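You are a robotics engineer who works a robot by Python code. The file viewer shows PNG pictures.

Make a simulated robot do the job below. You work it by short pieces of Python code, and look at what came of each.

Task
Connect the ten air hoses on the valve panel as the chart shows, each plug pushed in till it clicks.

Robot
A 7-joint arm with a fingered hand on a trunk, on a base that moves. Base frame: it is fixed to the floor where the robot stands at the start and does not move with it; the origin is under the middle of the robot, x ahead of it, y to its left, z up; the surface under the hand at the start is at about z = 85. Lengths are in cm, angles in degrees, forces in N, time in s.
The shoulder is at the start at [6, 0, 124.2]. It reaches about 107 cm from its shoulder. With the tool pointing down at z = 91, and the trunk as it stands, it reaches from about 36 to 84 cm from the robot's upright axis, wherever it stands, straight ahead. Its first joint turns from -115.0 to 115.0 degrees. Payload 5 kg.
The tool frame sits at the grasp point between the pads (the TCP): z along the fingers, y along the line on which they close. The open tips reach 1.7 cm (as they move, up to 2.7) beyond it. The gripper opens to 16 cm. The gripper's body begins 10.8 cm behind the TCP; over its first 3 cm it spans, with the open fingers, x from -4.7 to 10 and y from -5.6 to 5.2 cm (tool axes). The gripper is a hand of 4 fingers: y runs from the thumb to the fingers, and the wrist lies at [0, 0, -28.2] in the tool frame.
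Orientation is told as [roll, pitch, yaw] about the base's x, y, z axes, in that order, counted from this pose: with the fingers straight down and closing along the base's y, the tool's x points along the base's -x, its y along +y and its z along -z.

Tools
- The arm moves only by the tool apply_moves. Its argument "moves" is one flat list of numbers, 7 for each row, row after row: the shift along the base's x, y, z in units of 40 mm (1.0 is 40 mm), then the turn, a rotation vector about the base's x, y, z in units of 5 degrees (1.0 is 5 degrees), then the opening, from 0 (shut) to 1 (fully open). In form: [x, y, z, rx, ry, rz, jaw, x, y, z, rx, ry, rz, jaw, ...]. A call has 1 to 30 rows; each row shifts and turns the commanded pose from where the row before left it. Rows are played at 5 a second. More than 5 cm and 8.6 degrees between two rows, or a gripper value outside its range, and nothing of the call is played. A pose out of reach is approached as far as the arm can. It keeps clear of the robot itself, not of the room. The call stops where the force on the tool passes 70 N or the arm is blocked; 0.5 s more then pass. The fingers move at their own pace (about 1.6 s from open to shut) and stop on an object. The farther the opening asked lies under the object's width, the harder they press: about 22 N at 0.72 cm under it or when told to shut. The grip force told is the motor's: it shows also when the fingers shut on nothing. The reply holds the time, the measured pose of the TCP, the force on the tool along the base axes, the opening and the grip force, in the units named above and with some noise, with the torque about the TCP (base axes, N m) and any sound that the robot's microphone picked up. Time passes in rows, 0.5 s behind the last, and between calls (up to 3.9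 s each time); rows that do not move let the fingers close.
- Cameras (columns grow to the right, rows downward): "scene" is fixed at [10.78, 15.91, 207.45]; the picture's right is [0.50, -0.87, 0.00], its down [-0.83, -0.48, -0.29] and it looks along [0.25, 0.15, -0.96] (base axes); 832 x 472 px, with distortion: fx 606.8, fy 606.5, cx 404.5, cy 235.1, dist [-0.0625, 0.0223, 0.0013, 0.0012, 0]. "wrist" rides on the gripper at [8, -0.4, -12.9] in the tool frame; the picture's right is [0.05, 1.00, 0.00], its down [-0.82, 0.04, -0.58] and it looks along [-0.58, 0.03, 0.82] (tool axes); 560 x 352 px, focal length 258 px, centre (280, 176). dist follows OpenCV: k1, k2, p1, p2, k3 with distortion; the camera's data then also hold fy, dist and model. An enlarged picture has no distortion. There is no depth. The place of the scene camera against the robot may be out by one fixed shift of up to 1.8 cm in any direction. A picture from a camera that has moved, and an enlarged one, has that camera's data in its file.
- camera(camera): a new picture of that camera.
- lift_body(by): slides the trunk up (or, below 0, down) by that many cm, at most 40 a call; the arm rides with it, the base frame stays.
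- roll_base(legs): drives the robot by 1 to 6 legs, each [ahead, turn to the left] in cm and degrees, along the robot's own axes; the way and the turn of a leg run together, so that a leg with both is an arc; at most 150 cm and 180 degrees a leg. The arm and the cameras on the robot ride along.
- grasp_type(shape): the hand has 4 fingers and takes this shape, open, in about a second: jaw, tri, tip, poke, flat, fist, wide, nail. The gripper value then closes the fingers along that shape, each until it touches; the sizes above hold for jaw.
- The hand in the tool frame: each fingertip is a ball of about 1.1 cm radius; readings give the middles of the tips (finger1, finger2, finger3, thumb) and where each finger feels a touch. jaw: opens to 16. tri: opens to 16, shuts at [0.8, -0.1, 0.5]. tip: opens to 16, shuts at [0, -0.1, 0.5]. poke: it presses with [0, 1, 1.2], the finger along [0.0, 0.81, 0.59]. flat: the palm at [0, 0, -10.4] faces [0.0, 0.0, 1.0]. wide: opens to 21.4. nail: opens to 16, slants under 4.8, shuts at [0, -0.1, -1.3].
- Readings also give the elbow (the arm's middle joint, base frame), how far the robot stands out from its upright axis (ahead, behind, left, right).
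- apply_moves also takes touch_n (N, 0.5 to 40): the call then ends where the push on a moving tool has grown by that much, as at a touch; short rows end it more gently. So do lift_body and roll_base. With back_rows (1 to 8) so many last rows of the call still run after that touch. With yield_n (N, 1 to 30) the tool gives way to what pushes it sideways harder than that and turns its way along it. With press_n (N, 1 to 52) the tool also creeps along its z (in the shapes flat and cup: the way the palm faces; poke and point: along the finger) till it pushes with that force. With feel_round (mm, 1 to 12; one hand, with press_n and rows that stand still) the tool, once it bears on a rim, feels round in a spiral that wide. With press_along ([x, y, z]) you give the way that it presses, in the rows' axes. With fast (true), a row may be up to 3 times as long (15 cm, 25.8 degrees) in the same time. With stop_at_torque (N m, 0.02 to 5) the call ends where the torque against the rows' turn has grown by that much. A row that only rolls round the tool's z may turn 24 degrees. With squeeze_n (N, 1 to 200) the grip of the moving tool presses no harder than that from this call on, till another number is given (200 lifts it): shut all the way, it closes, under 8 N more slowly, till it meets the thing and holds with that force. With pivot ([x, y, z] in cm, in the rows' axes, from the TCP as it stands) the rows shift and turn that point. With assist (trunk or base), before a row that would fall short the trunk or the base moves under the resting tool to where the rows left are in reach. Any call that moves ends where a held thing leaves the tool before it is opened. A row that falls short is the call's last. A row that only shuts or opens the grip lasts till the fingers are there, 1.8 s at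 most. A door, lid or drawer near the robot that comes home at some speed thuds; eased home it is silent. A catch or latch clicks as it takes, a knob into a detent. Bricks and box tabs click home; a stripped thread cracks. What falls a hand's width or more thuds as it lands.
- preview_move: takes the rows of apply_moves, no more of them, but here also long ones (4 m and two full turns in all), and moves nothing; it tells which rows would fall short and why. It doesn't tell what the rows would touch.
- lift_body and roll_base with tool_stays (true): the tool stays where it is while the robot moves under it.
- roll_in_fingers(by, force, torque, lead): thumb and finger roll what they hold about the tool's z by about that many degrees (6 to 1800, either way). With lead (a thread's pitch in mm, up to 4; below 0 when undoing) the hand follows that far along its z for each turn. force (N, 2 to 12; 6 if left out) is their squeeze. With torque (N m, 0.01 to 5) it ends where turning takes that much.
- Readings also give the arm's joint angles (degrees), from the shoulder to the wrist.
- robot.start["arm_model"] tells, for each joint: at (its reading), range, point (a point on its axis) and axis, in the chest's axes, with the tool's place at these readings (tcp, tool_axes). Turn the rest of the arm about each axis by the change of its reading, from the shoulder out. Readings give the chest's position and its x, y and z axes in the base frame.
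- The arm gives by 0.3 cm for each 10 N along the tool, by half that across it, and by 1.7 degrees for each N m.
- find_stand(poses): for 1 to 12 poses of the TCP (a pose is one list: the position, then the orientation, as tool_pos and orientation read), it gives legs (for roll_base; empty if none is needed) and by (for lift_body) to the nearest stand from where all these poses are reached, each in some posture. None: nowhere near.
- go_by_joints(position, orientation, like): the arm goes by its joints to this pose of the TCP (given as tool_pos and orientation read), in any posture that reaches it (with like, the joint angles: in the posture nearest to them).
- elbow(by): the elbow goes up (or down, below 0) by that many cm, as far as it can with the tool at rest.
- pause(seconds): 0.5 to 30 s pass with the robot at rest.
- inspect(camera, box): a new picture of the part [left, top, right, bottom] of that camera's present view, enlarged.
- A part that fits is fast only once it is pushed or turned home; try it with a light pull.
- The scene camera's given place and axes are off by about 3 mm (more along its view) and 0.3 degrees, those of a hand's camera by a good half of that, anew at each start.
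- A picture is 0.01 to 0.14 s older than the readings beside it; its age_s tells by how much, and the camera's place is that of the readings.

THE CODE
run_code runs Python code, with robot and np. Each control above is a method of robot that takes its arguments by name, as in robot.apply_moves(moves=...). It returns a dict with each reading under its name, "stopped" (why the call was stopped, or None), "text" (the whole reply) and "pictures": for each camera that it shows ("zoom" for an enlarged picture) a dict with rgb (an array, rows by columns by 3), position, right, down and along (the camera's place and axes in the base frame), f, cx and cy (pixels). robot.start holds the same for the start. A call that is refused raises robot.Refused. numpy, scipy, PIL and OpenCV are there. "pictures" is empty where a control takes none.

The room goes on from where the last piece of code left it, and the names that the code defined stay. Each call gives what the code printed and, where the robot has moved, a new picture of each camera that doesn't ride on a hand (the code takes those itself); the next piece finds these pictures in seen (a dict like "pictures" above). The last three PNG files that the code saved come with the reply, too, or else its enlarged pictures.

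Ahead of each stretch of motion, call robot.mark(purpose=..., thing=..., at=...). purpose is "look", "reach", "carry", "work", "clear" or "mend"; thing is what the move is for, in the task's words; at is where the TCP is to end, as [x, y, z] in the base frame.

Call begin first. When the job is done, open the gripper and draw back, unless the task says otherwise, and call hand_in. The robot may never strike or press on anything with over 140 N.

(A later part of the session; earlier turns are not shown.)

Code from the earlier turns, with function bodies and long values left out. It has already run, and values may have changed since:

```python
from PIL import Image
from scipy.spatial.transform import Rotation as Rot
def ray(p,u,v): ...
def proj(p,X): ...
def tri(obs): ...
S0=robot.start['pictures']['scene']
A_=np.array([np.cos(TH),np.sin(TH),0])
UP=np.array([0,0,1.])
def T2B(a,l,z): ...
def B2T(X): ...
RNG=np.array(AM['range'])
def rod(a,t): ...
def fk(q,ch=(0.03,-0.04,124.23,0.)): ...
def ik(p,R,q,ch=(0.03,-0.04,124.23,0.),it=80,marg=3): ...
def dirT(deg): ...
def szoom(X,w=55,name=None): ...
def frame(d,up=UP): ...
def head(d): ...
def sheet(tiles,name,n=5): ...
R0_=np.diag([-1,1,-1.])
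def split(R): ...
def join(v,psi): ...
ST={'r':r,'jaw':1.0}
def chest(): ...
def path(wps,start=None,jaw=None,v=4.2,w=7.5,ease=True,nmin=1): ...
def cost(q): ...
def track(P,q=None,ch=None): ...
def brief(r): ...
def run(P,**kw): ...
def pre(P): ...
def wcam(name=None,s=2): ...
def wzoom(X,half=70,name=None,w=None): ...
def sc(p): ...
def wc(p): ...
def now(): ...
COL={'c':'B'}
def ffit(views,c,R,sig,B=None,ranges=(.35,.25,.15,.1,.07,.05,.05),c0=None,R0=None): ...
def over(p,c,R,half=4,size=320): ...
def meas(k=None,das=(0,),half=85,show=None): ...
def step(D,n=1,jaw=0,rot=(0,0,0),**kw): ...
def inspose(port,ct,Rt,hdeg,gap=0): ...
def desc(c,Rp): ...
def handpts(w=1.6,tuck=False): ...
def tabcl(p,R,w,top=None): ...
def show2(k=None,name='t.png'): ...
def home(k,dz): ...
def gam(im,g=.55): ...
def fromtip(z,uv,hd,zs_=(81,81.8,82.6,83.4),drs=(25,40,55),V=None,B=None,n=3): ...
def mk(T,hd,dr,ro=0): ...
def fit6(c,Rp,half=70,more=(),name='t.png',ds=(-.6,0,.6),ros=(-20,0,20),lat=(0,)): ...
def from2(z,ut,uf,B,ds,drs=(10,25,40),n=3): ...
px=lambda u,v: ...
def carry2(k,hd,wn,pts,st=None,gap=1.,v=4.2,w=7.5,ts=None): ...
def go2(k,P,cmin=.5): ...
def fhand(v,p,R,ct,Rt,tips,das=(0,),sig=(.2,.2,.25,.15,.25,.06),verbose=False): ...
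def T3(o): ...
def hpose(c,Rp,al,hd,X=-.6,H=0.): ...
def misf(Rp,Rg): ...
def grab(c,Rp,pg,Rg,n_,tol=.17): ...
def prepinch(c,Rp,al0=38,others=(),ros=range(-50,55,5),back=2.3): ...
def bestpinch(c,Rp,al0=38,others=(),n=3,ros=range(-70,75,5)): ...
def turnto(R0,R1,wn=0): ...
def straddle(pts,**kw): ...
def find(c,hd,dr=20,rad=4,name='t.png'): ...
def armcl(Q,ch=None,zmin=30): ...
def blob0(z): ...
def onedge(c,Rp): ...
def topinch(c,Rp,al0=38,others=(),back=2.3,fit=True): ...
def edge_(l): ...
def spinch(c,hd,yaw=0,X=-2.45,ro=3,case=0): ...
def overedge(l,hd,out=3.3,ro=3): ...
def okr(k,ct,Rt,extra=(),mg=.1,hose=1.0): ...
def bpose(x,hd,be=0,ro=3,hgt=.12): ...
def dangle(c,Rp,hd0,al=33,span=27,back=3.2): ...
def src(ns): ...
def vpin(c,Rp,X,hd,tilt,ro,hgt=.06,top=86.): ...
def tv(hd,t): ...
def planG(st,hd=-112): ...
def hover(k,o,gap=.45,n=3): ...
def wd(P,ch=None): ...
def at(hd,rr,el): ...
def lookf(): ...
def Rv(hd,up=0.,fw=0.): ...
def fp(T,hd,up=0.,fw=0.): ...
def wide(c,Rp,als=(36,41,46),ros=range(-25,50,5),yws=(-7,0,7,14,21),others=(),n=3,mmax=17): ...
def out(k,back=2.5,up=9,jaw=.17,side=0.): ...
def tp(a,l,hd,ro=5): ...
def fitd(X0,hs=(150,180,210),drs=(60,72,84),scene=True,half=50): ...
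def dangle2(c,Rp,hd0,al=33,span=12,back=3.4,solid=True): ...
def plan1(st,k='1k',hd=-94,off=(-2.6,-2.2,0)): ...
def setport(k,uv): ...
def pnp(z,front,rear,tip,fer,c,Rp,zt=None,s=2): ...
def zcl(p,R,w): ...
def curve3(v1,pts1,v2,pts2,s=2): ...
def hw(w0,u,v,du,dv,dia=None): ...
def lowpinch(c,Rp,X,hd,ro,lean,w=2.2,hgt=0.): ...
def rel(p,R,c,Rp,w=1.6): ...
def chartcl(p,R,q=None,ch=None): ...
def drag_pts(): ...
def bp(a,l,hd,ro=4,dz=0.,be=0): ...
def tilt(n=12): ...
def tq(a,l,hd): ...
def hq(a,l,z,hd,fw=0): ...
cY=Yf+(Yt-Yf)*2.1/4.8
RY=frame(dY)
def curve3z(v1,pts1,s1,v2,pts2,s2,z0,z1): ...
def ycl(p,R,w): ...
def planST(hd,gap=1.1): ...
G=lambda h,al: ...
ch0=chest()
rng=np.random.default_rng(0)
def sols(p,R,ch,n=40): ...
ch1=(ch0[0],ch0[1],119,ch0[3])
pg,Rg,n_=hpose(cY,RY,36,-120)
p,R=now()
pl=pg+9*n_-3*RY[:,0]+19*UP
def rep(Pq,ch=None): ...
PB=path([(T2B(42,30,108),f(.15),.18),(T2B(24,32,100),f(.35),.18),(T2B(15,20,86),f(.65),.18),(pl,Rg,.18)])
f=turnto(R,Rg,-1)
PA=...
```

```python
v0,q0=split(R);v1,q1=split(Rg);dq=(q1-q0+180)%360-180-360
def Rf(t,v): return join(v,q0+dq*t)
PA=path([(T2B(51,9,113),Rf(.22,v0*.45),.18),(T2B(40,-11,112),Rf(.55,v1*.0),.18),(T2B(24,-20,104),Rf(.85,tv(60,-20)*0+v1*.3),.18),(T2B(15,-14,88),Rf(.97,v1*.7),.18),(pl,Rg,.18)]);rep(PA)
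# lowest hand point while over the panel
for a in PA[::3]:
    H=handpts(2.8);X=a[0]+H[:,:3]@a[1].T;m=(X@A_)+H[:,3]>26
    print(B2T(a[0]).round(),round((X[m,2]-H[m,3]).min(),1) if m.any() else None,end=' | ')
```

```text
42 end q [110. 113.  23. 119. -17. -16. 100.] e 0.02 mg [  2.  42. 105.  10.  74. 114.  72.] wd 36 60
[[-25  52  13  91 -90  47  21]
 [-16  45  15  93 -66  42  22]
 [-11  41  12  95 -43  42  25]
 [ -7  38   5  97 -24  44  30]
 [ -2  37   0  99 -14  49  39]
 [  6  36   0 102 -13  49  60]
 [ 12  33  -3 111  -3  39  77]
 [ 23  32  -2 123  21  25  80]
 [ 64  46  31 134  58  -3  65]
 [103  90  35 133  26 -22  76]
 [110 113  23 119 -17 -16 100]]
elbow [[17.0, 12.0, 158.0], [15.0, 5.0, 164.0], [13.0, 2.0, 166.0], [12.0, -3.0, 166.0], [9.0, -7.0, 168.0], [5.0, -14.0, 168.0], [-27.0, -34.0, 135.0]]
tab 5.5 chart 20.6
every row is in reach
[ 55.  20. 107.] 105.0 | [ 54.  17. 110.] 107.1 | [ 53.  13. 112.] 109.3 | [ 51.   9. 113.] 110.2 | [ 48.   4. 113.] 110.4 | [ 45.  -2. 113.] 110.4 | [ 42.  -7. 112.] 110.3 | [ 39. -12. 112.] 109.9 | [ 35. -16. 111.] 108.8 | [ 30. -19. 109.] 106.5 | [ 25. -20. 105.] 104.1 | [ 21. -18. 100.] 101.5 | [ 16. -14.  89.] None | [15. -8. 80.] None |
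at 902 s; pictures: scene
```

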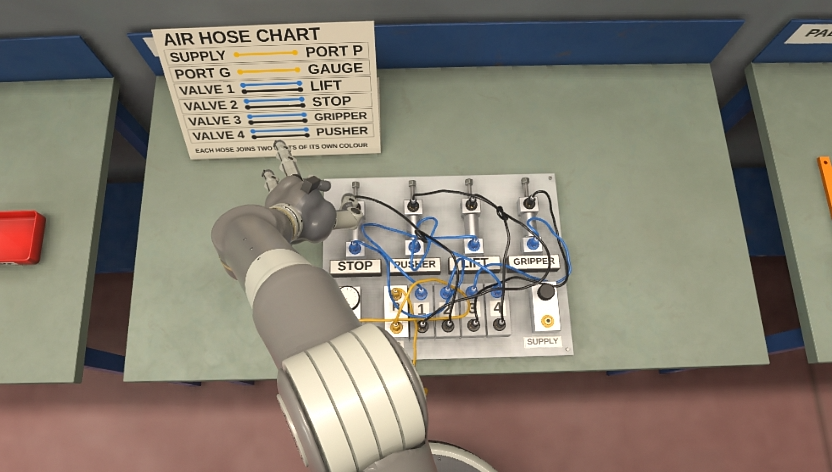

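```python
for h in (-140,-120,-100):
    pg_,Rg_,_=hpose(cY,RY,36,h);print(h)
    for q in sols(pg_,Rg_,ch0)[:4]: print('   ',q.round(),round(cost(q),2),B2T(fk(q,ch0)[2][3]).round())
pl2=pg+9*n_-3*RY[:,0]
PA=path([(T2B(51,9,113),Rf(.22,v0*.45),.18),(T2B(40,-11,112),Rf(.55,v1*.0),.18),(T2B(25,-20,104),Rf(.85,v1*.15),.18),(T2B(17,-16,84),Rf(.97,v1*.45),.18),(pl2,Rg,.18)]);rep(PA)
print(pre(PA+[(pg,Rg,.15)]))
```

```text
-140
    [  -7.  134.   -5.   69.   16.  -94. -105.] 0.41 [ 11.   1. 108.]
    [-33. 137. -13.  69.  39. -94. -86.] 0.51 [  8.  11. 107.]
    [ 34. 135.   9.  69. 111.  75.  -0.] 0.52 [  4. -14. 108.]
    [ -86.  147.  -21.   69. -148.   72.   75.] 3.2 [ -9.  19. 103.]
-120
    [ -15.  129.  -11.   75.   12.  -88. -110.] 0.29 [ 14.   4. 110.]
    [ 39. 129.  11.  74. 111.  59.  -9.] 0.32 [  5. -18. 110.]
    [-32. 133. -17.  75.  27. -89. -95.] 0.35 [ 10.  11. 109.]
    [ 88. 141.  25.  75. -78. -20. 168.] 3.77 [-15. -19. 105.]
-100
    [ -25.  126.  -18.   78.    8.  -81. -112.] 0.26 [ 14.   9. 112.]
    [ 33. 123.  11.  78. 118.  48. -15.] 0.3 [  9. -18. 113.]
    [ 14. 121.   1.  78. 123.  62.  -4.] 0.36 [ 15. -10. 114.]
    [ 78. 136.  29.  78. -41. -13. 124.] 0.89 [-11. -22. 107.]
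45 end q [111. 135.  22.  81.  41.   8.  22.] e 0.73 mg [  1.  20. 114.  16.  74. 114.  77.] wd 40 64
[[-25  52  14  91 -90  47  21]
 [-16  45  15  93 -65  42  22]
 [-10  40  12  95 -43  42  26]
 [ -7  38   5  97 -24  44  30]
 [ -2  37  -1  99 -14  49  40]
 [  6  36   0 102 -13  49  62]
 [ 12  34  -3 111  -6  40  82]
 [ 14  34  -9 121  16  28  90]
 [ 45  46  17 130  55  -1  79]
 [ 82  86  31 125  28 -27  94]
 [102 117  25 104  -7 -14  94]]
elbow [[17.0, 12.0, 158.0], [15.0, 5.0, 164.0], [13.0, 1.0, 166.0], [12.0, -3.0, 166.0], [9.0, -7.0, 168.0], [9.0, -10.0, 167.0], [-13.0, -36.0, 137.0], [-26.0, -21.0, 109.0]]
tab 3.5 chart 20.6
would fall short: row 29, 30 (row 29: the arm would meet the robot's body; short by 6.3 cm and 6.0 degrees; the last pose is in reach with the trunk moved by -15.0 cm; with assist the robot looks for a place from which the rows are in reach)
would fall short: row 28, 29, 30 (row 28: the arm would meet the robot's body; short by 2.0 cm and 2.0 degrees; the last pose is in reach with the trunk moved by -15.0 cm; with assist the robot looks for a place from which the rows are in reach)
at 902 s; pictures: scene
```

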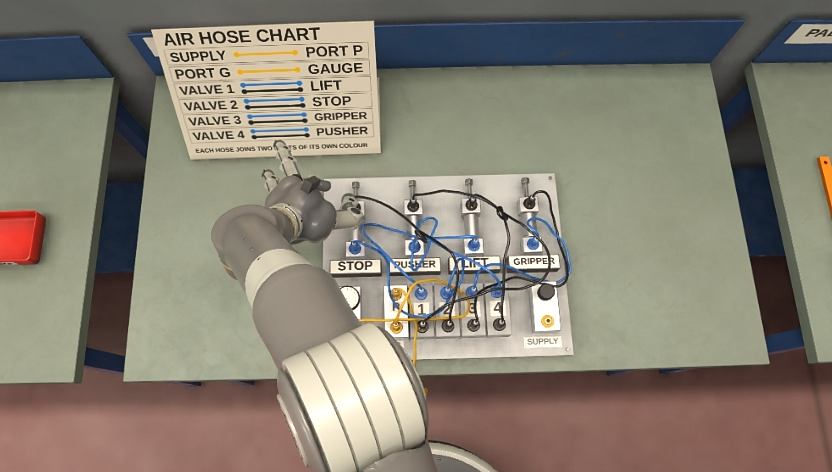

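```python
PA=path([(T2B(51,9,113),Rf(.22,v0*.45),.18),(T2B(40,-11,112),Rf(.55,v1*.0),.18),(T2B(26,-20,105),Rf(.85,v1*.15),.18),(T2B(16.5,-14,87),Rf(1,v1*.6),.18)]);rep(PA)
if pre(PA).startswith('every'):
    robot.mark(purpose='reach',thing='dangling yellow hose plug',at=pg.tolist())
    r=run(PA);print(r['elbow'],B2T(np.array(r['elbow'])))
    z=robot.inspect(camera='scene',box=[370,340,470,430]);Image.fromarray(z['pictures']['zoom']['rgb']).save('b.png')
    z=robot.camera(camera='wrist');Image.fromarray(z['pictures']['wrist']['rgb']).resize((1120,704)).save('c.png')
```

```text
38 end q [ 90.  82.  37. 133.  32. -27.  93.] e 0.02 mg [ 22.  51. 108.  13.  74. 114.  79.] wd 37 60
[[-25  52  14  91 -90  47  21]
 [-16  45  15  93 -65  42  22]
 [-10  40  12  95 -43  42  26]
 [ -7  38   5  97 -24  44  30]
 [ -2  37  -1  99 -14  49  40]
 [  6  36   0 102 -13  49  62]
 [ 12  34  -3 110  -6  41  82]
 [ 14  33  -9 120  15  30  91]
 [ 41  41  14 131  57   5  78]
 [ 90  82  37 133  32 -27  93]]
elbow [[17.0, 12.0, 158.0], [15.0, 5.0, 164.0], [13.0, 1.0, 166.0], [12.0, -3.0, 166.0], [9.0, -7.0, 168.0], [9.0, -9.0, 167.0], [-18.0, -36.0, 140.0]]
tab 5.2 chart 20.6
every row is in reach
t 906.5 T [ 41.06  -9.28 112.39] o [0.2, 0.6, -133.6] F [0.8, -1.0, 0.0] M [0.01, -0.01, 0.01] w 2.79 g 0.0 q [ 20  39  24 100 -34  52  65] stop: None
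   | joints allow a turn about the tool's z of: [210.0, -250.0]
t 910.4 T [ 16.55 -14.25  87.16] o [-22.8, -18.0, 107.0] F [-0.5, -0.7, 0.5] M [0.01, -0.03, 0.01] w 2.8 g 0.0 q [ 77  74  28 133   2 -24 131] stop: None
   | joints allow a turn about the tool's z of: [110.0, -360.0]
[10.17, -35.31, 145.01] [ -9.65 -35.45 145.01]
at 910 s; pictures: scene, b.png, c.png
```

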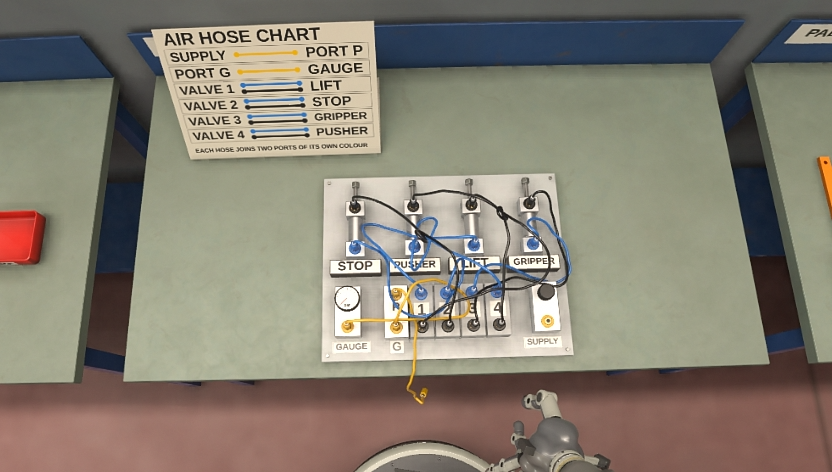

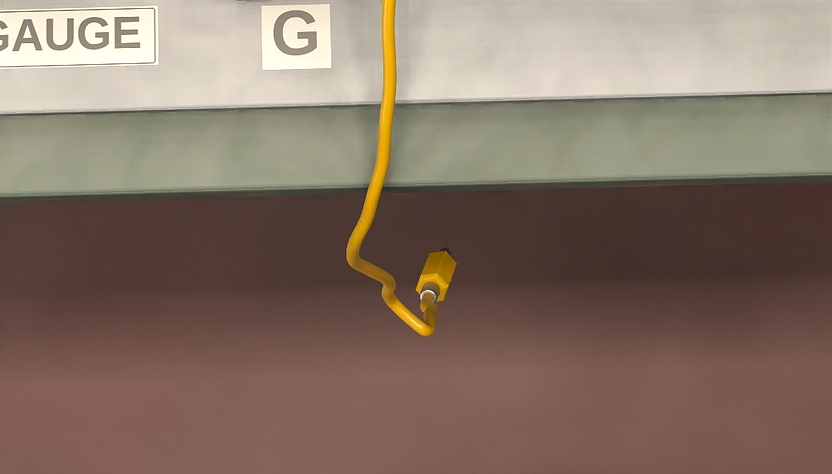

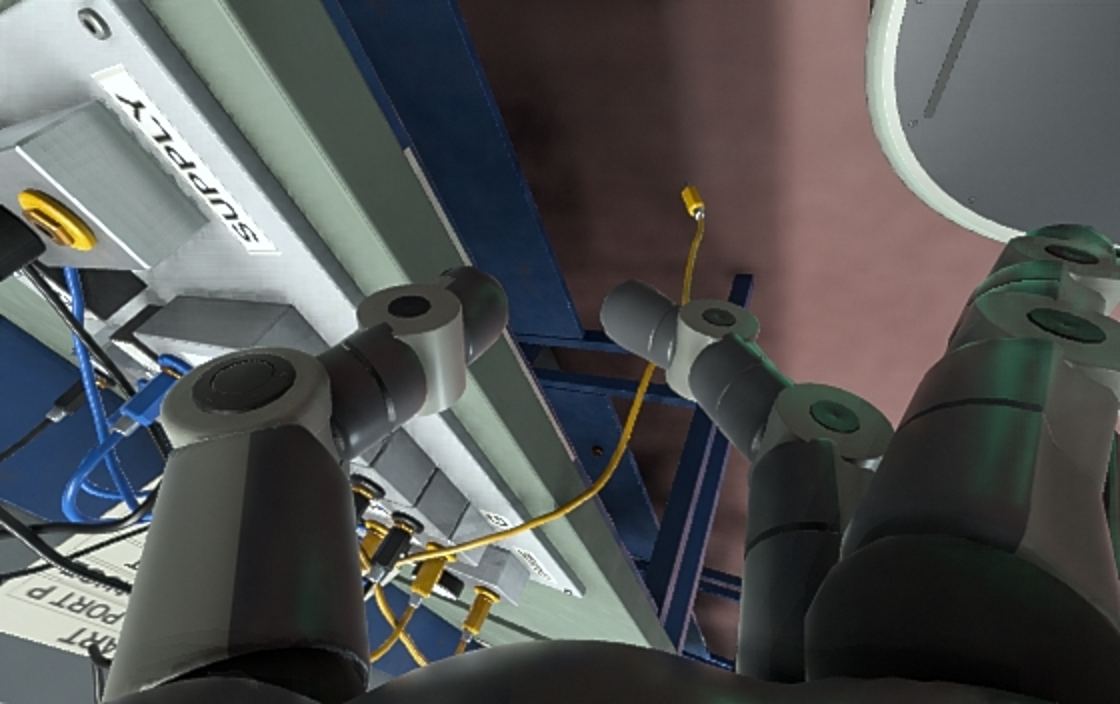

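```python
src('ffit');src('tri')
w=wcam();zs=szoom(cY,25);zs0=sc(S0)
X=T3([(w,(693/2,201/2)),(zs0,(370+437/8.32,340+272/8.32*1.0))]) if False else None
zz=robot.inspect(camera='scene',box=[370,340,470,430])['pictures']['zoom'];print(zz['rgb'].shape)
X=T3([(w,(693/2,201/2)),(sc(zz),(437,272))]);print(B2T(X))
```

```text
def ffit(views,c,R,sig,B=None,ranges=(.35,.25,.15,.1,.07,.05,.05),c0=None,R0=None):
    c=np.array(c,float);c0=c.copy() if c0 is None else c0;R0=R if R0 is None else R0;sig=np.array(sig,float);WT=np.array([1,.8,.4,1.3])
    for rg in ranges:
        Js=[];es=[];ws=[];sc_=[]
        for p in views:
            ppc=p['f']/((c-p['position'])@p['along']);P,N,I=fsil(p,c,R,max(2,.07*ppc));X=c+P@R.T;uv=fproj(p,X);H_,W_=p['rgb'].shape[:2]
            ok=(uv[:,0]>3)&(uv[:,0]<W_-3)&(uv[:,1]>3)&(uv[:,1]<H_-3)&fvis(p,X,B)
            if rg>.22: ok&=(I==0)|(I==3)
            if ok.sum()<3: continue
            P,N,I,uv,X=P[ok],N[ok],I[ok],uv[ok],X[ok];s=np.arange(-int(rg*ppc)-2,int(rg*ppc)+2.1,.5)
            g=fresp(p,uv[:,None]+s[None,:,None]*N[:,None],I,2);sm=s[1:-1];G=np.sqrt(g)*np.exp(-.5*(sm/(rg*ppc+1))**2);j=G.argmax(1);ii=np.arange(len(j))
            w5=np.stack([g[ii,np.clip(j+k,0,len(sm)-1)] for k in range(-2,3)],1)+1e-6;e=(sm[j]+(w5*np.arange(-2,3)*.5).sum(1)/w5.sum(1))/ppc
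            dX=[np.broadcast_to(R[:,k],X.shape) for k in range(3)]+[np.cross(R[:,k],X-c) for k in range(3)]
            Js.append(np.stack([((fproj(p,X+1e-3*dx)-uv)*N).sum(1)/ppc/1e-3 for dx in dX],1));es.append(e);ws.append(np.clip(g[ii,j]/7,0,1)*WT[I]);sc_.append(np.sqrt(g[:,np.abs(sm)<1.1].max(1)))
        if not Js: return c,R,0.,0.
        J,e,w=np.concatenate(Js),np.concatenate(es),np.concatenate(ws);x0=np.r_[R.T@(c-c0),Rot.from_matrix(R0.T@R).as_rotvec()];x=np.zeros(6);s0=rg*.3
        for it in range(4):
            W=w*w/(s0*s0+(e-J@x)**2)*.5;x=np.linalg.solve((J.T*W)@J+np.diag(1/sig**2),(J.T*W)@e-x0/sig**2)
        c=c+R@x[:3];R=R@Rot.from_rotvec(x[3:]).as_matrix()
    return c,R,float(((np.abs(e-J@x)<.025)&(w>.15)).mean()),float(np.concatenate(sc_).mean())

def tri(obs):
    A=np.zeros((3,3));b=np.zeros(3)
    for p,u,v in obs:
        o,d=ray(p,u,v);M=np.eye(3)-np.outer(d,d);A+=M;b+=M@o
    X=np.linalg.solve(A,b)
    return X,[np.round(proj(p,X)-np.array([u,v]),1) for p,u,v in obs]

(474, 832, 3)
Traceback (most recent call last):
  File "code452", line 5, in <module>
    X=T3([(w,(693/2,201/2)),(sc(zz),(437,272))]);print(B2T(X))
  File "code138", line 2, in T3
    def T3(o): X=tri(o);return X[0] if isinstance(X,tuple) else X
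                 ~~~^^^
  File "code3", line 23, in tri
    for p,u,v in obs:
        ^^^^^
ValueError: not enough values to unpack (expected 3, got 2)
at 910 s; pictures: 2521_zoom.png, 2522_zoom.png
```

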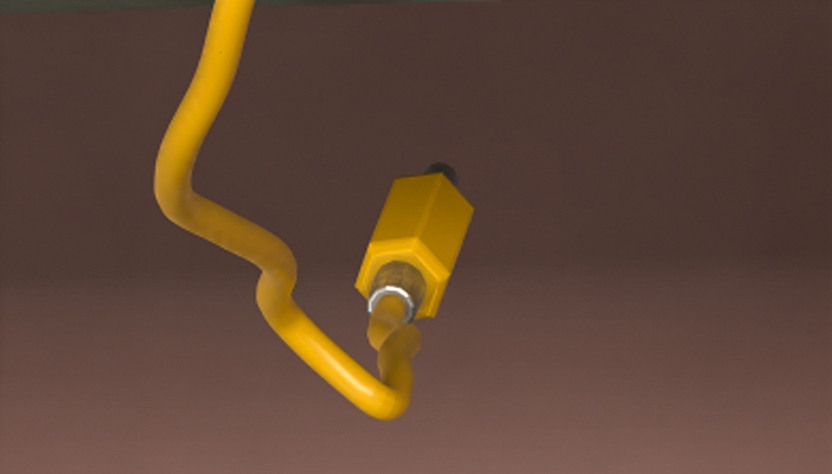

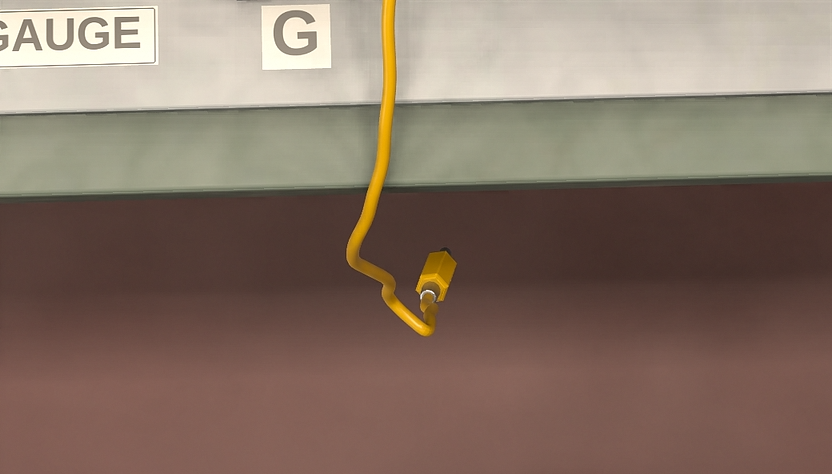

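```python
X,er=tri([(w,693/2,201/2),(sc(zz),437,274)]);print(B2T(X),er)
V=[wc(wzoom(X,45)),szoom(X,20)]
res=[ffit(V,X,frame(dirT(h)*np.cos(np.radians(dr))-UP*np.sin(np.radians(dr)))@rod(np.array([1.,0,0]),np.radians(ro)),(.6,.6,.6,.3,.3,.3),None,ranges=(.4,.3,.2,.15,.1,.07,.05)) for ro in (-15,0,15) for h in (-35,-22) for dr in (52,62)]
res.sort(key=lambda o:-o[3])
for o_ in res[:4]: print(desc(*o_[:2]),np.round(o_[2:],2))
cY,RY=res[0][:2]
sheet([gam(over(v,cY,RY,4,330),.8) for v in V],'t.png')
```

```text
[22.88  3.82 54.25] [array([1.2, 0.3]), array([ 1.7, -4.7])]
[22.9   3.81 54.03] hd -25 droop 58 roll 27 [0.62 2.69]
[22.9   3.81 54.03] hd -25 droop 58 roll 28 [0.63 2.69]
[22.9   3.81 54.03] hd -25 droop 58 roll 28 [0.63 2.69]
[22.9   3.81 54.03] hd -25 droop 58 roll 28 [0.64 2.69]
at 910 s; pictures: t.png
```

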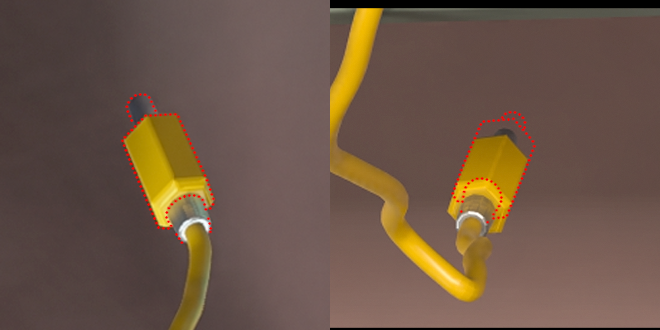

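```python
for h in range(-165,-70,5):
    pg,Rg,n_=hpose(cY,RY,36,h);print(h,round(misf(RY,Rg)),B2T(pg-28.2*Rg[:,2]).round(),ycl(pg,Rg,2.4),round(np.degrees(np.arccos(-Rg[2,2]))),end=' | ')
p,R=now();print();print([round(tabcl(p-d*UP,R,2.8),1) for d in range(0,26,4)],[ycl(p-d*UP,R,2.8)[0] for d in range(0,26,4)])
for h in (-150,-85):
    pg,Rg,n_=hpose(cY,RY,36,h)
    Pq=path([(pg+6*n_,Rg,.18),(pg,Rg,.18)]);print(h,pre(Pq))
    o=robot.find_stand(poses=[list(pg)+list(Rot.from_matrix(Rg@R0_.T).as_euler('xyz',degrees=True))]);print(o['text'][:200] if isinstance(o,dict) else o)
```

```text
-165 18 [-3.  3. 68.] (0.6, [0.0, 3.0, -0.0]) 62 | -160 13 [-2.  2. 68.] (0.7, [0.0, 3.0, -0.0]) 61 | -155 8 [-2.  0. 69.] (0.8, [0.0, 3.0, -0.0]) 59 | -150 3 [-1. -1. 70.] (0.8, [0.0, 2.0, 1.0]) 58 | -145 2 [-1. -2. 70.] (0.8, [0.0, 2.0, 1.0]) 57 | -140 6 [ 0. -3. 71.] (0.9, [0.0, 2.0, 1.0]) 55 | -135 11 [ 1. -3. 72.] (0.9, [0.0, 2.0, 1.0]) 53 | -130 15 [ 2. -4. 72.] (0.9, [0.0, 2.0, 1.0]) 52 | -125 19 [ 2. -5. 73.] (0.9, [0.0, 2.0, 1.0]) 50 | -120 23 [ 3. -6. 74.] (1.0, [0.0, 2.0, 1.0]) 48 | -115 28 [ 4. -6. 74.] (1.0, [0.0, 2.0, 1.0]) 46 | -110 28 [ 5. -6. 75.] (1.0, [0.0, 2.0, 1.0]) 45 | -105 24 [ 6. -7. 76.] (1.0, [0.0, 2.0, 1.0]) 43 | -100 19 [ 7. -7. 76.] (1.0, [0.0, 2.0, 1.0]) 41 | -95 15 [ 8. -7. 77.] (1.0, [0.0, 2.0, 1.0]) 39 | -90 11 [10. -7. 77.] (1.0, [0.0, 2.0, 1.0]) 37 | -85 6 [11. -7. 78.] (1.0, [0.0, 2.0, 1.0]) 34 | -80 2 [12. -7. 79.] (0.8, [-3.0, -3.0, -13.0]) 32 | -75 3 [13. -7. 79.] (0.5, [-3.0, -3.0, -13.0]) 30 | 
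[np.float64(5.0), np.float64(3.8), np.float64(3.5), np.float64(3.5), np.float64(3.5), np.float64(3.5), np.float64(3.5)] [23.8, 21.3, 19.4, 18.0, 17.4, 17.3, 17.6]
-150 would fall short: row 6, 7, 8, 9, 10 (row 6: the arm would meet the robot's body; short by 3.1 cm and 4.0 degrees; the last pose is in reach with the trunk moved by -20.0 cm; with assist the robot looks for a place from which the rows are in reach)
legs: []
by: -20.0
-85 would fall short: row 7, 8, 9, 10, 11 (row 7: the arm would meet the robot's body; short by 1.9 cm and 1.0 degrees; the last pose is in reach with the trunk moved by -5.0 cm; with assist the robot looks for a place from which the rows are in reach)
legs: []
by: -10.0
at 910 s; pictures: scene
```

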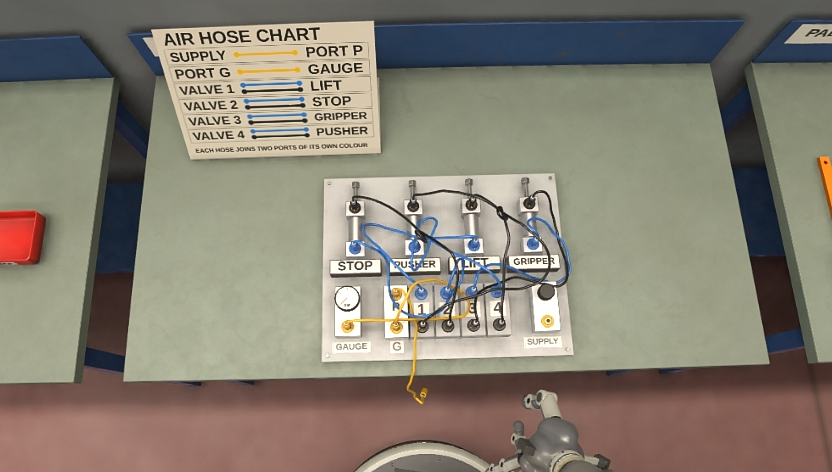

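```python
pg,Rg,n_=hpose(cY,RY,36,-147)
robot.mark(purpose='reach',thing='dangling yellow hose plug',at=pg.tolist())
r=robot.lift_body(by=-24);ST['r']=r;brief(r)
z=robot.camera(camera='wrist');Image.fromarray(z['pictures']['wrist']['rgb']).resize((1120,704)).save('c.png')
for h in (-147,-80):
    pg,Rg,n_=hpose(cY,RY,36,h)
    Pq=path([(pg+6*n_,Rg,.18),(pg,Rg,.18)]);print(h,pre(Pq));Q,e,mg=track(Pq);print(Q[-1].round(),e,mg.round())
```

```text
t 914.0 T [ 16.5  -14.29  63.37] o [-22.7, -18.0, 107.0] F [0.0, 0.1, 0.4] M [0.0, -0.04, 0.03] w 2.8 g 0.0 q [ 77  74  28 133   1 -24 132] stop: None
-147 would fall short: row 6, 7 (row 6: the arm would meet the robot's body; short by 1.1 cm and 2.0 degrees; another posture of the arm reaches the last pose; with assist the robot looks for a place from which the rows are in reach)
[ 97. 121.  20. 120. -39. -42. 157.] 0.017987192918729387 [  2.  34. 119.  14. 108. 122.  11.]
-80 every row is in reach
[ 57.  94.  31. 122.  10. -28. 105.] 0.006094472500737476 [ 36.  61. 116.  15. 154. 136.  44.]
at 914 s; pictures: scene, c.png
```

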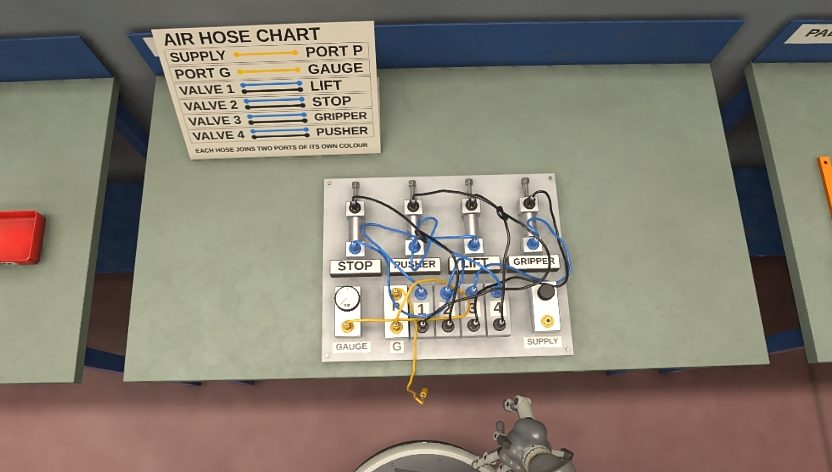

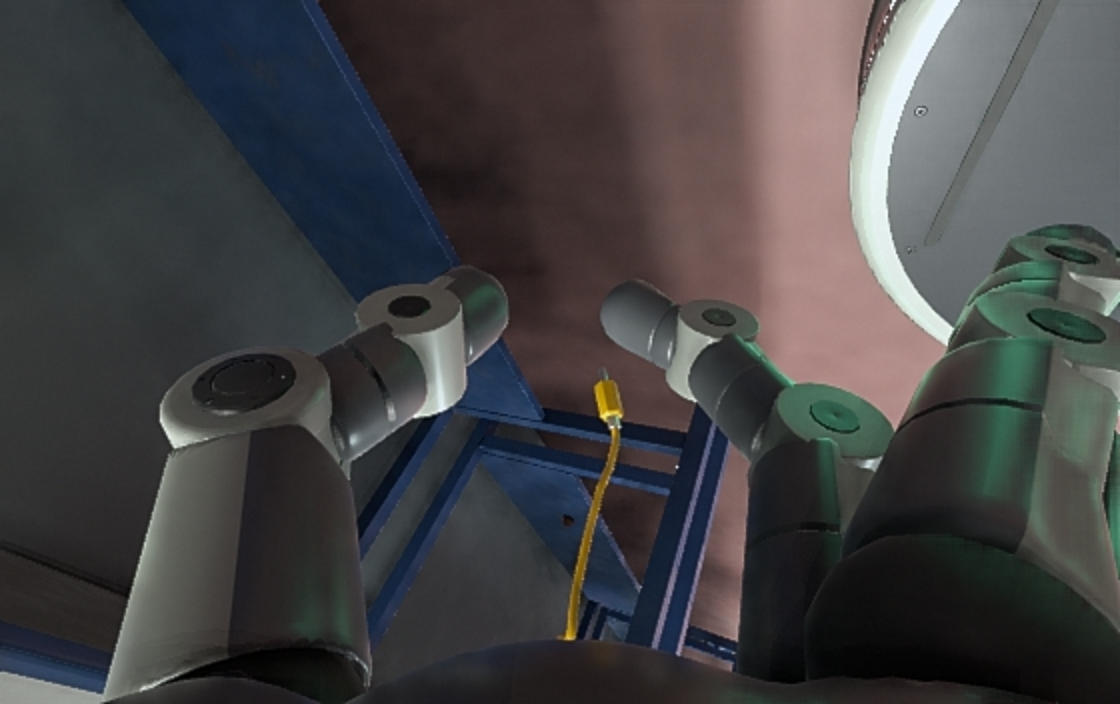

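```python
w2=wcam();V2=wc(wzoom(cY,45))
res=[ffit([V[0],V2],cY,RY@rod(np.array([1.,0,0]),np.radians(ro)),(.6,.6,.6,.3,.3,.3),None,ranges=(.4,.3,.2,.15,.1,.07,.05)) for ro in (-25,-12,0,12,25)]
res.sort(key=lambda o:-o[3])
for o_ in res[:4]: print(desc(*o_[:2]),np.round(o_[2:],2))
cY,RY=res[0][:2]
sheet([gam(over(v,cY,RY,4,330),.8) for v in (V[0],V2,V[1])],'t.png')
# hose: scene curve against the first wrist view
sp=np.array([(429,297),(427,308),(431,315),(431,328),(425,332),(405,315),(388,295),(389,283),(380,273),(356,262),(352,250),(360,228),(374,195),(384,160),(387,120)],float)
wp=np.array([(699,215),(699,235),(692,262),(686,300),(668,335),(652,368),(636,410),(620,450),(598,487),(565,508),(500,535),(440,555)],float)/2
def dens(a,n=12): return np.concatenate([np.linspace(a[i],a[i+1],n,endpoint=False) for i in range(len(a)-1)])
sd,wd_=dens(sp),dens(wp);S_=sc(zz)
# wrist view gives the height, the top view gives where
out_=[]
for u,v in wd_[::4]:
    o,d=ray(w,u,v);ts=np.linspace(15,50,500);Xs=o+ts[:,None]*d;uv=proj(S_,Xs);D=np.linalg.norm(uv[:,None]-sd[None],axis=2).min(1);i=D.argmin();out_.append((Xs[i],D[i]))
for x,e in out_: print(B2T(x).round(1),round(e,1),end=' | ')
```

```text
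[23.09  4.24 53.38] hd -29 droop 58 roll 18 [0.78 3.44]
[23.08  4.24 53.39] hd -29 droop 58 roll 18 [0.77 3.43]
[23.1   4.23 53.4 ] hd -29 droop 58 roll 26 [0.66 3.32]
[23.1   4.23 53.4 ] hd -29 droop 58 roll 26 [0.68 3.31]
[22.   3.8 56.4] 16.0 | [22.   4.2 56.8] 10.2 | [21.8  4.3 57.7] 6.3 | [21.6  4.4 58.6] 2.3 | [21.5  4.4 59.8] 1.5 | [22.2  6.3 58.8] 0.1 | [22.1  6.3 60. ] 0.3 | [21.8  6.3 61.7] 0.3 | [21.6  6.3 63.3] 0.2 | [20.8  4.7 66.6] 0.1 | [20.9  4.7 67.9] 0.4 | [21.   4.7 69.2] 0.3 | [21.8  6.4 68.9] 0.2 | [22.   6.7 69.9] 0.2 | [22.5  7.6 70.3] 0.2 | [22.7  7.8 71.4] 0.2 | [22.7  7.8 72.8] 0.6 | [22.7  7.8 74.2] 0.2 | [22.7  7.8 75.6] 0.7 | [22.8  7.9 76.8] 0.3 | [22.8  7.8 78.1] 0.8 | [22.8  7.9 79.2] 0.6 | [22.9  7.8 80.3] 0.8 | [23.1  7.7 81.4] 0.2 | [23.2  7.6 82.5] 0.2 | [23.7  7.4 83.3] 1.1 | [24.2  7.1 84.1] 1.0 | [24.6  6.9 84.8] 0.8 | [25.7  6.6 85.9] 1.2 | [26.8  6.5 86.9] 1.1 | [27.7  6.  88.1] 29.5 | [28.5  5.4 89. ] 58.2 | [29.2  4.8 89.9] 86.2 |
at 914 s; pictures: t.png
```

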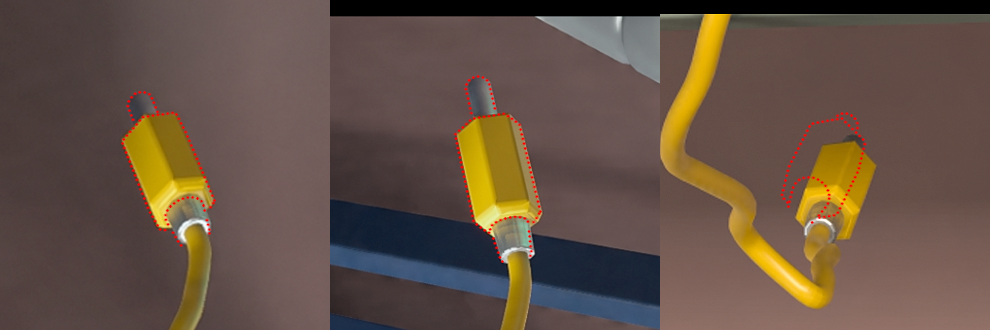

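```python
pts=[cY-2.1*RY[:,0]]+[T2B(*x) for x in [(21.9,4.9,56.5),(21.6,4.7,59.5),(21.2,4.7,63),(21,5,66.6),(21.4,5.8,68.5),(22.1,7,70),(22.8,8.1,72),(23,8.2,79),(23.4,7.9,82.5),(24.6,7.1,85)]]
YH=dens(np.array(pts),8)
for al in (36,40):
  for h in range(-110,-65,5):
    pg,Rg,n_=hpose(cY,RY,al,h);print(al,h,round(misf(RY,Rg)),B2T(pg-28.2*Rg[:,2]).round(),ycl(pg,Rg,2.4),ycl(pg+3.4*n_,Rg,2.8),round(tabcl(pg,Rg,2.4),1),round(np.degrees(np.arccos(-Rg[2,2]))))
H=handpts(2.4);print(H.shape);print(H[(H[:,2]<-9)].round(1).tolist())
```

```text
36 -110 26 [ 6. -5. 75.] (1.4, [0.0, -2.0, 0.0]) (3.1, [0.0, -3.0, 0.0]) -1.4 43
36 -105 30 [ 7. -6. 75.] (1.4, [0.0, -2.0, 0.0]) (3.1, [0.0, -3.0, 0.0]) -1.5 41
36 -100 25 [ 8. -6. 76.] (1.4, [0.0, -2.0, 0.0]) (3.1, [0.0, -3.0, 0.0]) -1.5 39
36 -95 21 [ 9. -6. 77.] (1.4, [0.0, -2.0, 0.0]) (3.1, [0.0, -3.0, 0.0]) -1.6 37
36 -90 17 [10. -6. 77.] (1.1, [-3.0, -3.0, -13.0]) (3.1, [0.0, -3.0, 0.0]) -1.7 35
36 -85 12 [11. -6. 78.] (0.6, [-3.0, -3.0, -13.0]) (3.1, [0.0, -3.0, 0.0]) -1.7 33
36 -80 7 [12. -6. 79.] (0.2, [-3.0, -3.0, -13.0]) (3.1, [0.0, -3.0, 0.0]) -1.7 30
36 -75 2 [14. -6. 79.] (-0.2, [-3.0, -3.0, -13.0]) (3.0, [-3.0, -3.0, -13.0]) -1.7 28
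36 -70 3 [15. -5. 80.] (-0.6, [-3.0, -3.0, -13.0]) (2.7, [-3.0, -3.0, -13.0]) -1.7 25
40 -110 26 [ 6. -7. 74.] (1.4, [0.0, -2.0, 0.0]) (3.1, [0.0, -3.0, 0.0]) -1.4 46
40 -105 30 [ 7. -7. 74.] (1.4, [0.0, -2.0, 0.0]) (3.1, [0.0, -3.0, 0.0]) -1.5 44
40 -100 25 [ 8. -8. 75.] (1.4, [0.0, -2.0, 0.0]) (3.1, [0.0, -3.0, 0.0]) -1.5 42
40 -95 21 [ 9. -8. 76.] (1.4, [0.0, -2.0, 0.0]) (3.1, [0.0, -3.0, 0.0]) -1.7 40
40 -90 17 [10. -8. 77.] (1.4, [0.0, -2.0, 0.0]) (3.1, [0.0, -3.0, 0.0]) -1.7 37
40 -85 12 [12. -8. 77.] (1.4, [0.0, -2.0, 0.0]) (3.1, [0.0, -3.0, 0.0]) -1.7 35
40 -80 7 [13. -8. 78.] (0.9, [-3.0, -3.0, -13.0]) (3.1, [0.0, -3.0, 0.0]) -1.7 33
40 -75 2 [14. -7. 79.] (0.5, [-3.0, -3.0, -13.0]) (3.1, [0.0, -3.0, 0.0]) -1.7 30
40 -70 3 [16. -7. 79.] (0.1, [-3.0, -3.0, -13.0]) (3.1, [0.0, -3.0, 0.0]) -1.7 28
(73, 4)
[[3.0, 5.4, -9.1, 1.4], [3.0, 4.1, -10.0, 1.4], [3.0, 2.8, -11.0, 1.4], [-3.0, 5.4, -9.1, 1.4], [-3.0, 4.1, -10.0, 1.4], [-3.0, 2.8, -11.0, 1.4], [0.0, 3.7, -9.6, 1.6], [0.0, 3.0, -11.0, 1.6], [0.0, -3.7, -9.6, 1.6], [0.0, -3.0, -11.0, 1.6], [-2.7, -2.8, -12.8, 2.4], [-2.7, 0.0, -12.8, 2.4], [-2.7, 2.8, -12.8, 2.4], [0.0, -2.8, -12.8, 2.4], [0.0, 0.0, -12.8, 2.4], [0.0, 2.8, -12.8, 2.4], [2.7, -2.8, -12.8, 2.4], [2.7, 0.0, -12.8, 2.4], [2.7, 2.8, -12.8, 2.4], [0.0, 0.0, -16.0, 5.0], [0.0, 0.0, -20.0, 5.0], [0.0, 0.0, -24.0, 5.0], [0.0, 0.0, -28.0, 5.0], [8.6, -0.4, -13.8, 2.0], [4.0, 0.0, -15.0, 1.0], [6.0, 0.0, -14.8, 1.0], [8.0, 0.0, -14.5, 1.0]]
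at 914 s; pictures: none, as the robot has not moved
```

```python
X,er=tri([(w,585/2,337/2),(w2,543/2,419/2)]);print(B2T(X),er)
for (u,v) in [(320,0),(450,250),(543,418),(120,0),(355,300)]:
    o,d=ray(w2,u/2,v/2);t=(B2T(X)[0]-o@A_)/(d@A_);print(B2T(o+t*d).round(1),end=' ')
pg,Rg,n_=hpose(cY,RY,40,-80)
Pq=path([(pg+7*n_-1.0*RY[:,0],Rg,.18),(pg+3.6*n_,Rg,.18)],v=3);print(len(Pq),pre(Pq+[(pg,Rg,.15)]),[ycl(a[0],a[1],2.8)[0] for a in Pq],[round(tabcl(a[0],a[1],2.8),1) for a in Pq])
# bench top slab (z 80..85) against hand, wrist and forearm
Q,e,mg=track(Pq+[(pg,Rg,.15)]);Pj=fk(Q[-1],chest())[2];print(Q[-1].round(),[B2T(x).round() for x in Pj])
X=pg+H[:,:3]@Rg.T;T=np.array([B2T(x) for x in X]);print([(T[i].round(1).tolist(),H[i,3]) for i in np.argsort(-(T[:,0]+H[:,3]))[:5]],T[-8:-4].round(1))
```

```text
[63.21 60.3  23.79] [array([-0.1, -0.1]), array([0.1, 0.1])]
[ 63.2 -18.4  22.4] [63.2 15.2 23.5] [63.2 60.  23.7] [ 63.2 -24.7  41.6] [63.2  8.6 41.6] 9 every row is in reach [17.9, 17.1, 15.5, 13.2, 10.7, 8.3, 6.2, 4.3, 3.3] [np.float64(3.7), np.float64(3.1), np.float64(2.0), np.float64(0.9), np.float64(-0.2), np.float64(-1.2), np.float64(-1.7), np.float64(-1.7), np.float64(-1.7)]
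[ 56.  94.  31. 120.  10. -22. 102.] [array([-14.,   2., 104.]), array([-14.,   2., 114.]), array([ -9.,  -8., 113.]), array([  4., -32., 108.]), array([  8., -26.,  97.]), array([13., -8., 78.]), array([15., -5., 72.])]
[([25.8, 2.8, 61.4], np.float64(1.6674999999999998)), ([25.8, 2.8, 61.4], np.float64(1.6674999999999998)), ([25.8, 3.2, 60.2], np.float64(1.5716666666666663)), ([25.9, 3.7, 59.0], np.float64(1.475833333333333)), ([26.0, 4.1, 57.7], np.float64(1.38))] [[17.1 -2.5 67.7]
 [15.7 -4.2 71.1]
 [14.4 -5.9 74.4]
 [13.  -7.6 77.8]]
at 914 s; pictures: scene
```

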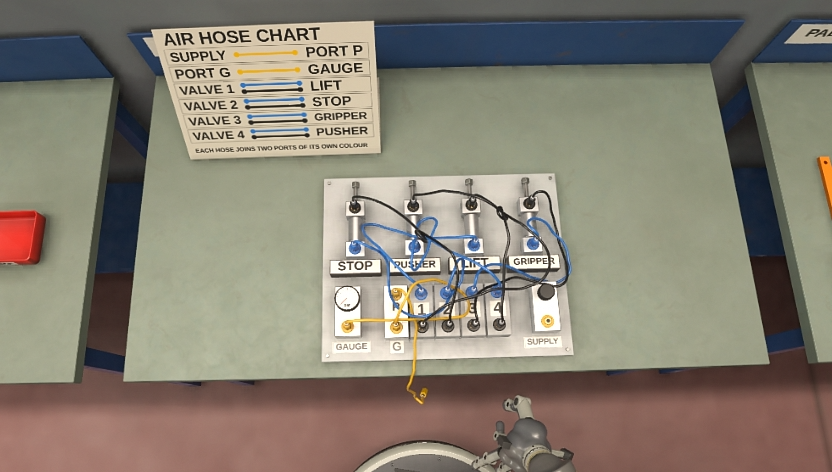

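```python
robot.mark(purpose='reach',thing='dangling yellow hose plug',at=pg.tolist())
r=run(Pq)
c,Rp=fit6(cY,RY,more=[V2],name=None,ros=(-10,0,10),ds=(-.4,0,.4))
z1=ST['zz'];c2,Rp2=fit6(cY,RY,name=None,ros=(-10,0,10),ds=(-.4,0,.4))
sheet([gam(over(z1,c,Rp,4,330),.8),gam(over(V2,c,Rp,4,330),.8),gam(over(szoom(c,30),c,Rp,4,330),.8)],'t.png')
z=robot.camera(camera='wrist');Image.fromarray(z['pictures']['wrist']['rgb']).resize((1120,704)).save('c.png')
```

```text
t 915.9 T [22.61  0.78 55.26] o [-27.4, -18.8, 140.2] F [-0.3, 0.0, 0.5] M [-0.02, 0.0, -0.01] w 2.8 g 0.1 q [ 54  88  27 119  -9 -18 123] stop: None
   | joints allow a turn about the tool's z of: [130.0, -360.0]
plug [22.87  3.87 53.68] hd -27 droop 58 roll 24 q 0.83 s 3.5 2nd [22.87  3.87 53.68]
plug [22.84  3.71 53.81] hd -26 droop 59 roll 25 q 0.98 s 3.9 2nd [22.84  3.72 53.8 ]
at 916 s; pictures: scene, t.png, c.png
```

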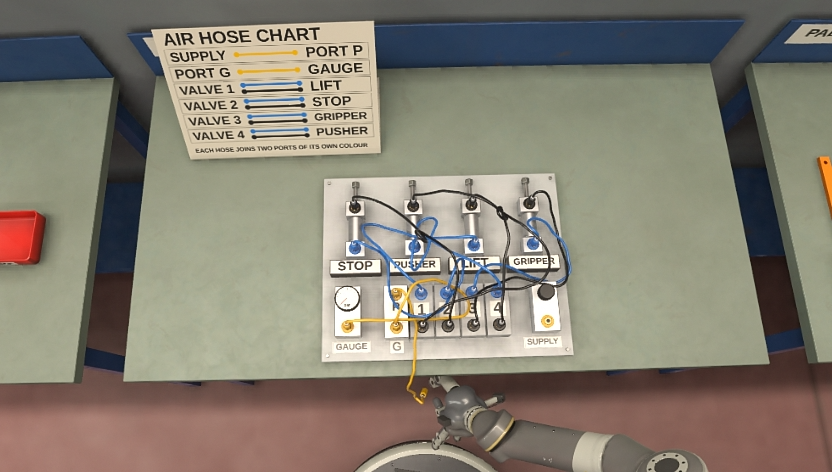

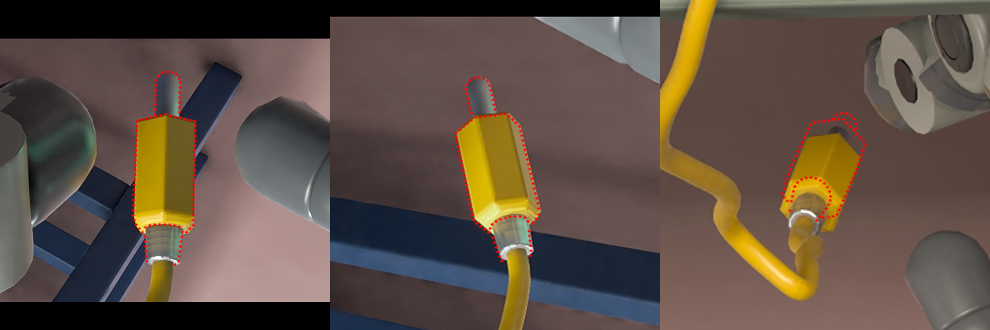

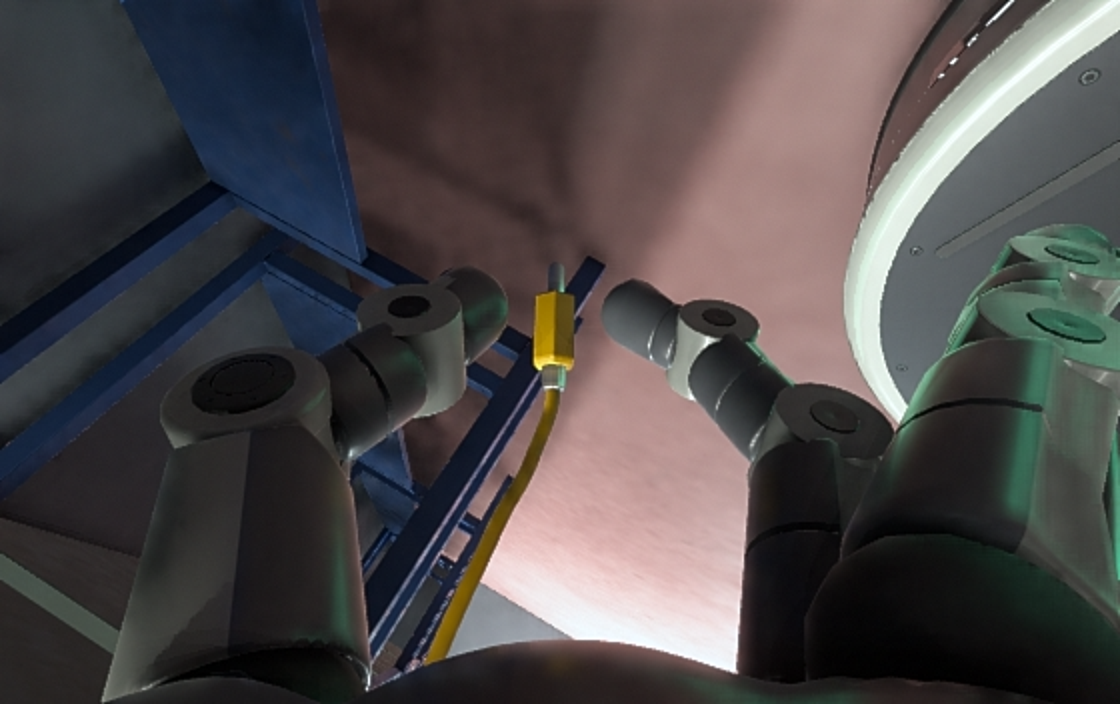

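```python
c=(c+2*c2)/3;Rp=Rp2
hd=min(range(-92,-70),key=lambda h:misf(Rp,hpose(c,Rp,40,h)[1]));pg,Rg,n_=hpose(c,Rp,40,hd);print(hd,misf(Rp,Rg),ycl(pg,Rg,2.4))
Pq=path([(pg+1.7*n_,Rg,.17),(pg,Rg,.15)],v=1.4);t=pre(Pq);print(t)
if t.startswith('every'):
    r=run(Pq);p,R=now();ST['ct'],ST['Rt']=R.T@(c-p),R.T@Rp
    o=meas();show2()
    zs=szoom(c,25);Image.fromarray(zs['rgb']).save('b.png')
```

```text
-77 0.06152620869104908 (1.2, [0.0, -2.0, 0.0])
every row is in reach
t 917.1 T [22.26  3.59 54.79] o [-26.8, -18.4, 143.6] F [0.1, 0.1, -0.8] M [0.01, 0.0, 0.0] w 2.36 g 0.1 q [ 49  89  27 119  -7 -19 122] stop: None
   | joints allow a turn about the tool's z of: [130.0, -360.0]
c [ 0.35 -0.2   1.  ] alpha 40.5 side 0.1 pinch X -0.55 H 0.05 q 0.95 tilt 31.7
at 917 s; pictures: scene, t.png, b.png
```

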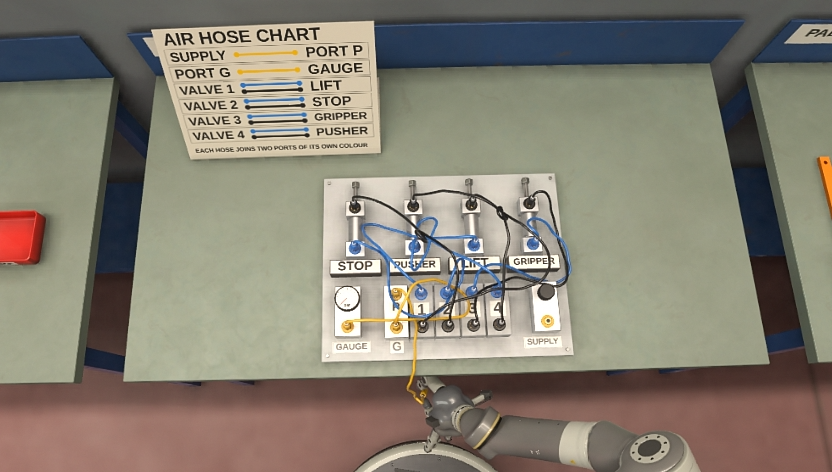

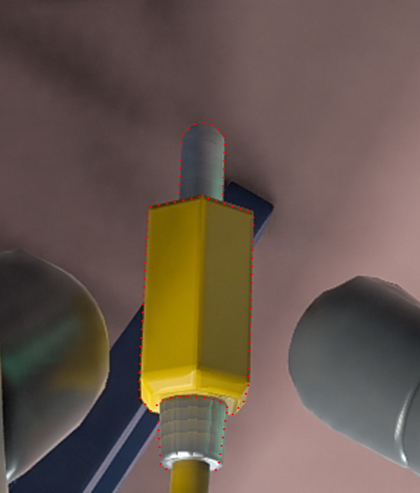

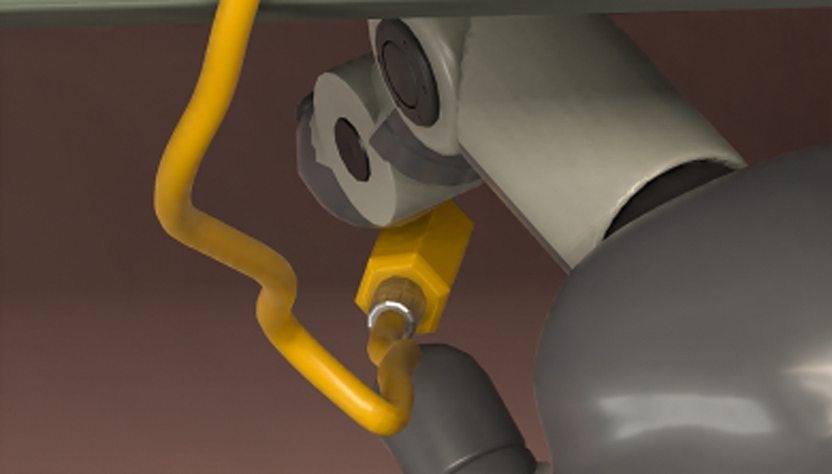

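```python
r=step([0,0,0],1,0,squeeze_n=22);print('w',r['width'],'g',r['finger_force'],[l for l in r['text'].split('\n') if l.startswith(('touch','fingertips'))])
o=meas();show2()
zs=szoom(c,25);Image.fromarray(zs['rgb']).save('b.png')
```

```text
w 1.03 g 21.7 ['fingertips: [[2.95, 10.67, -0.14], [-0.06, 1.31, 0.64], [-2.93, 10.97, -0.28], [0.06, -1.7, 0.34]]', 'touch: [-, [-0.02, 0.62, 0.48], -, [0.0, -0.78, 0.35]]']
c [ 0.32 -0.22  0.91] alpha 40.6 side -2.5 pinch X -0.53 H 0.03 q 0.90 tilt 33.9
at 919 s; pictures: scene, t.png, b.png
```

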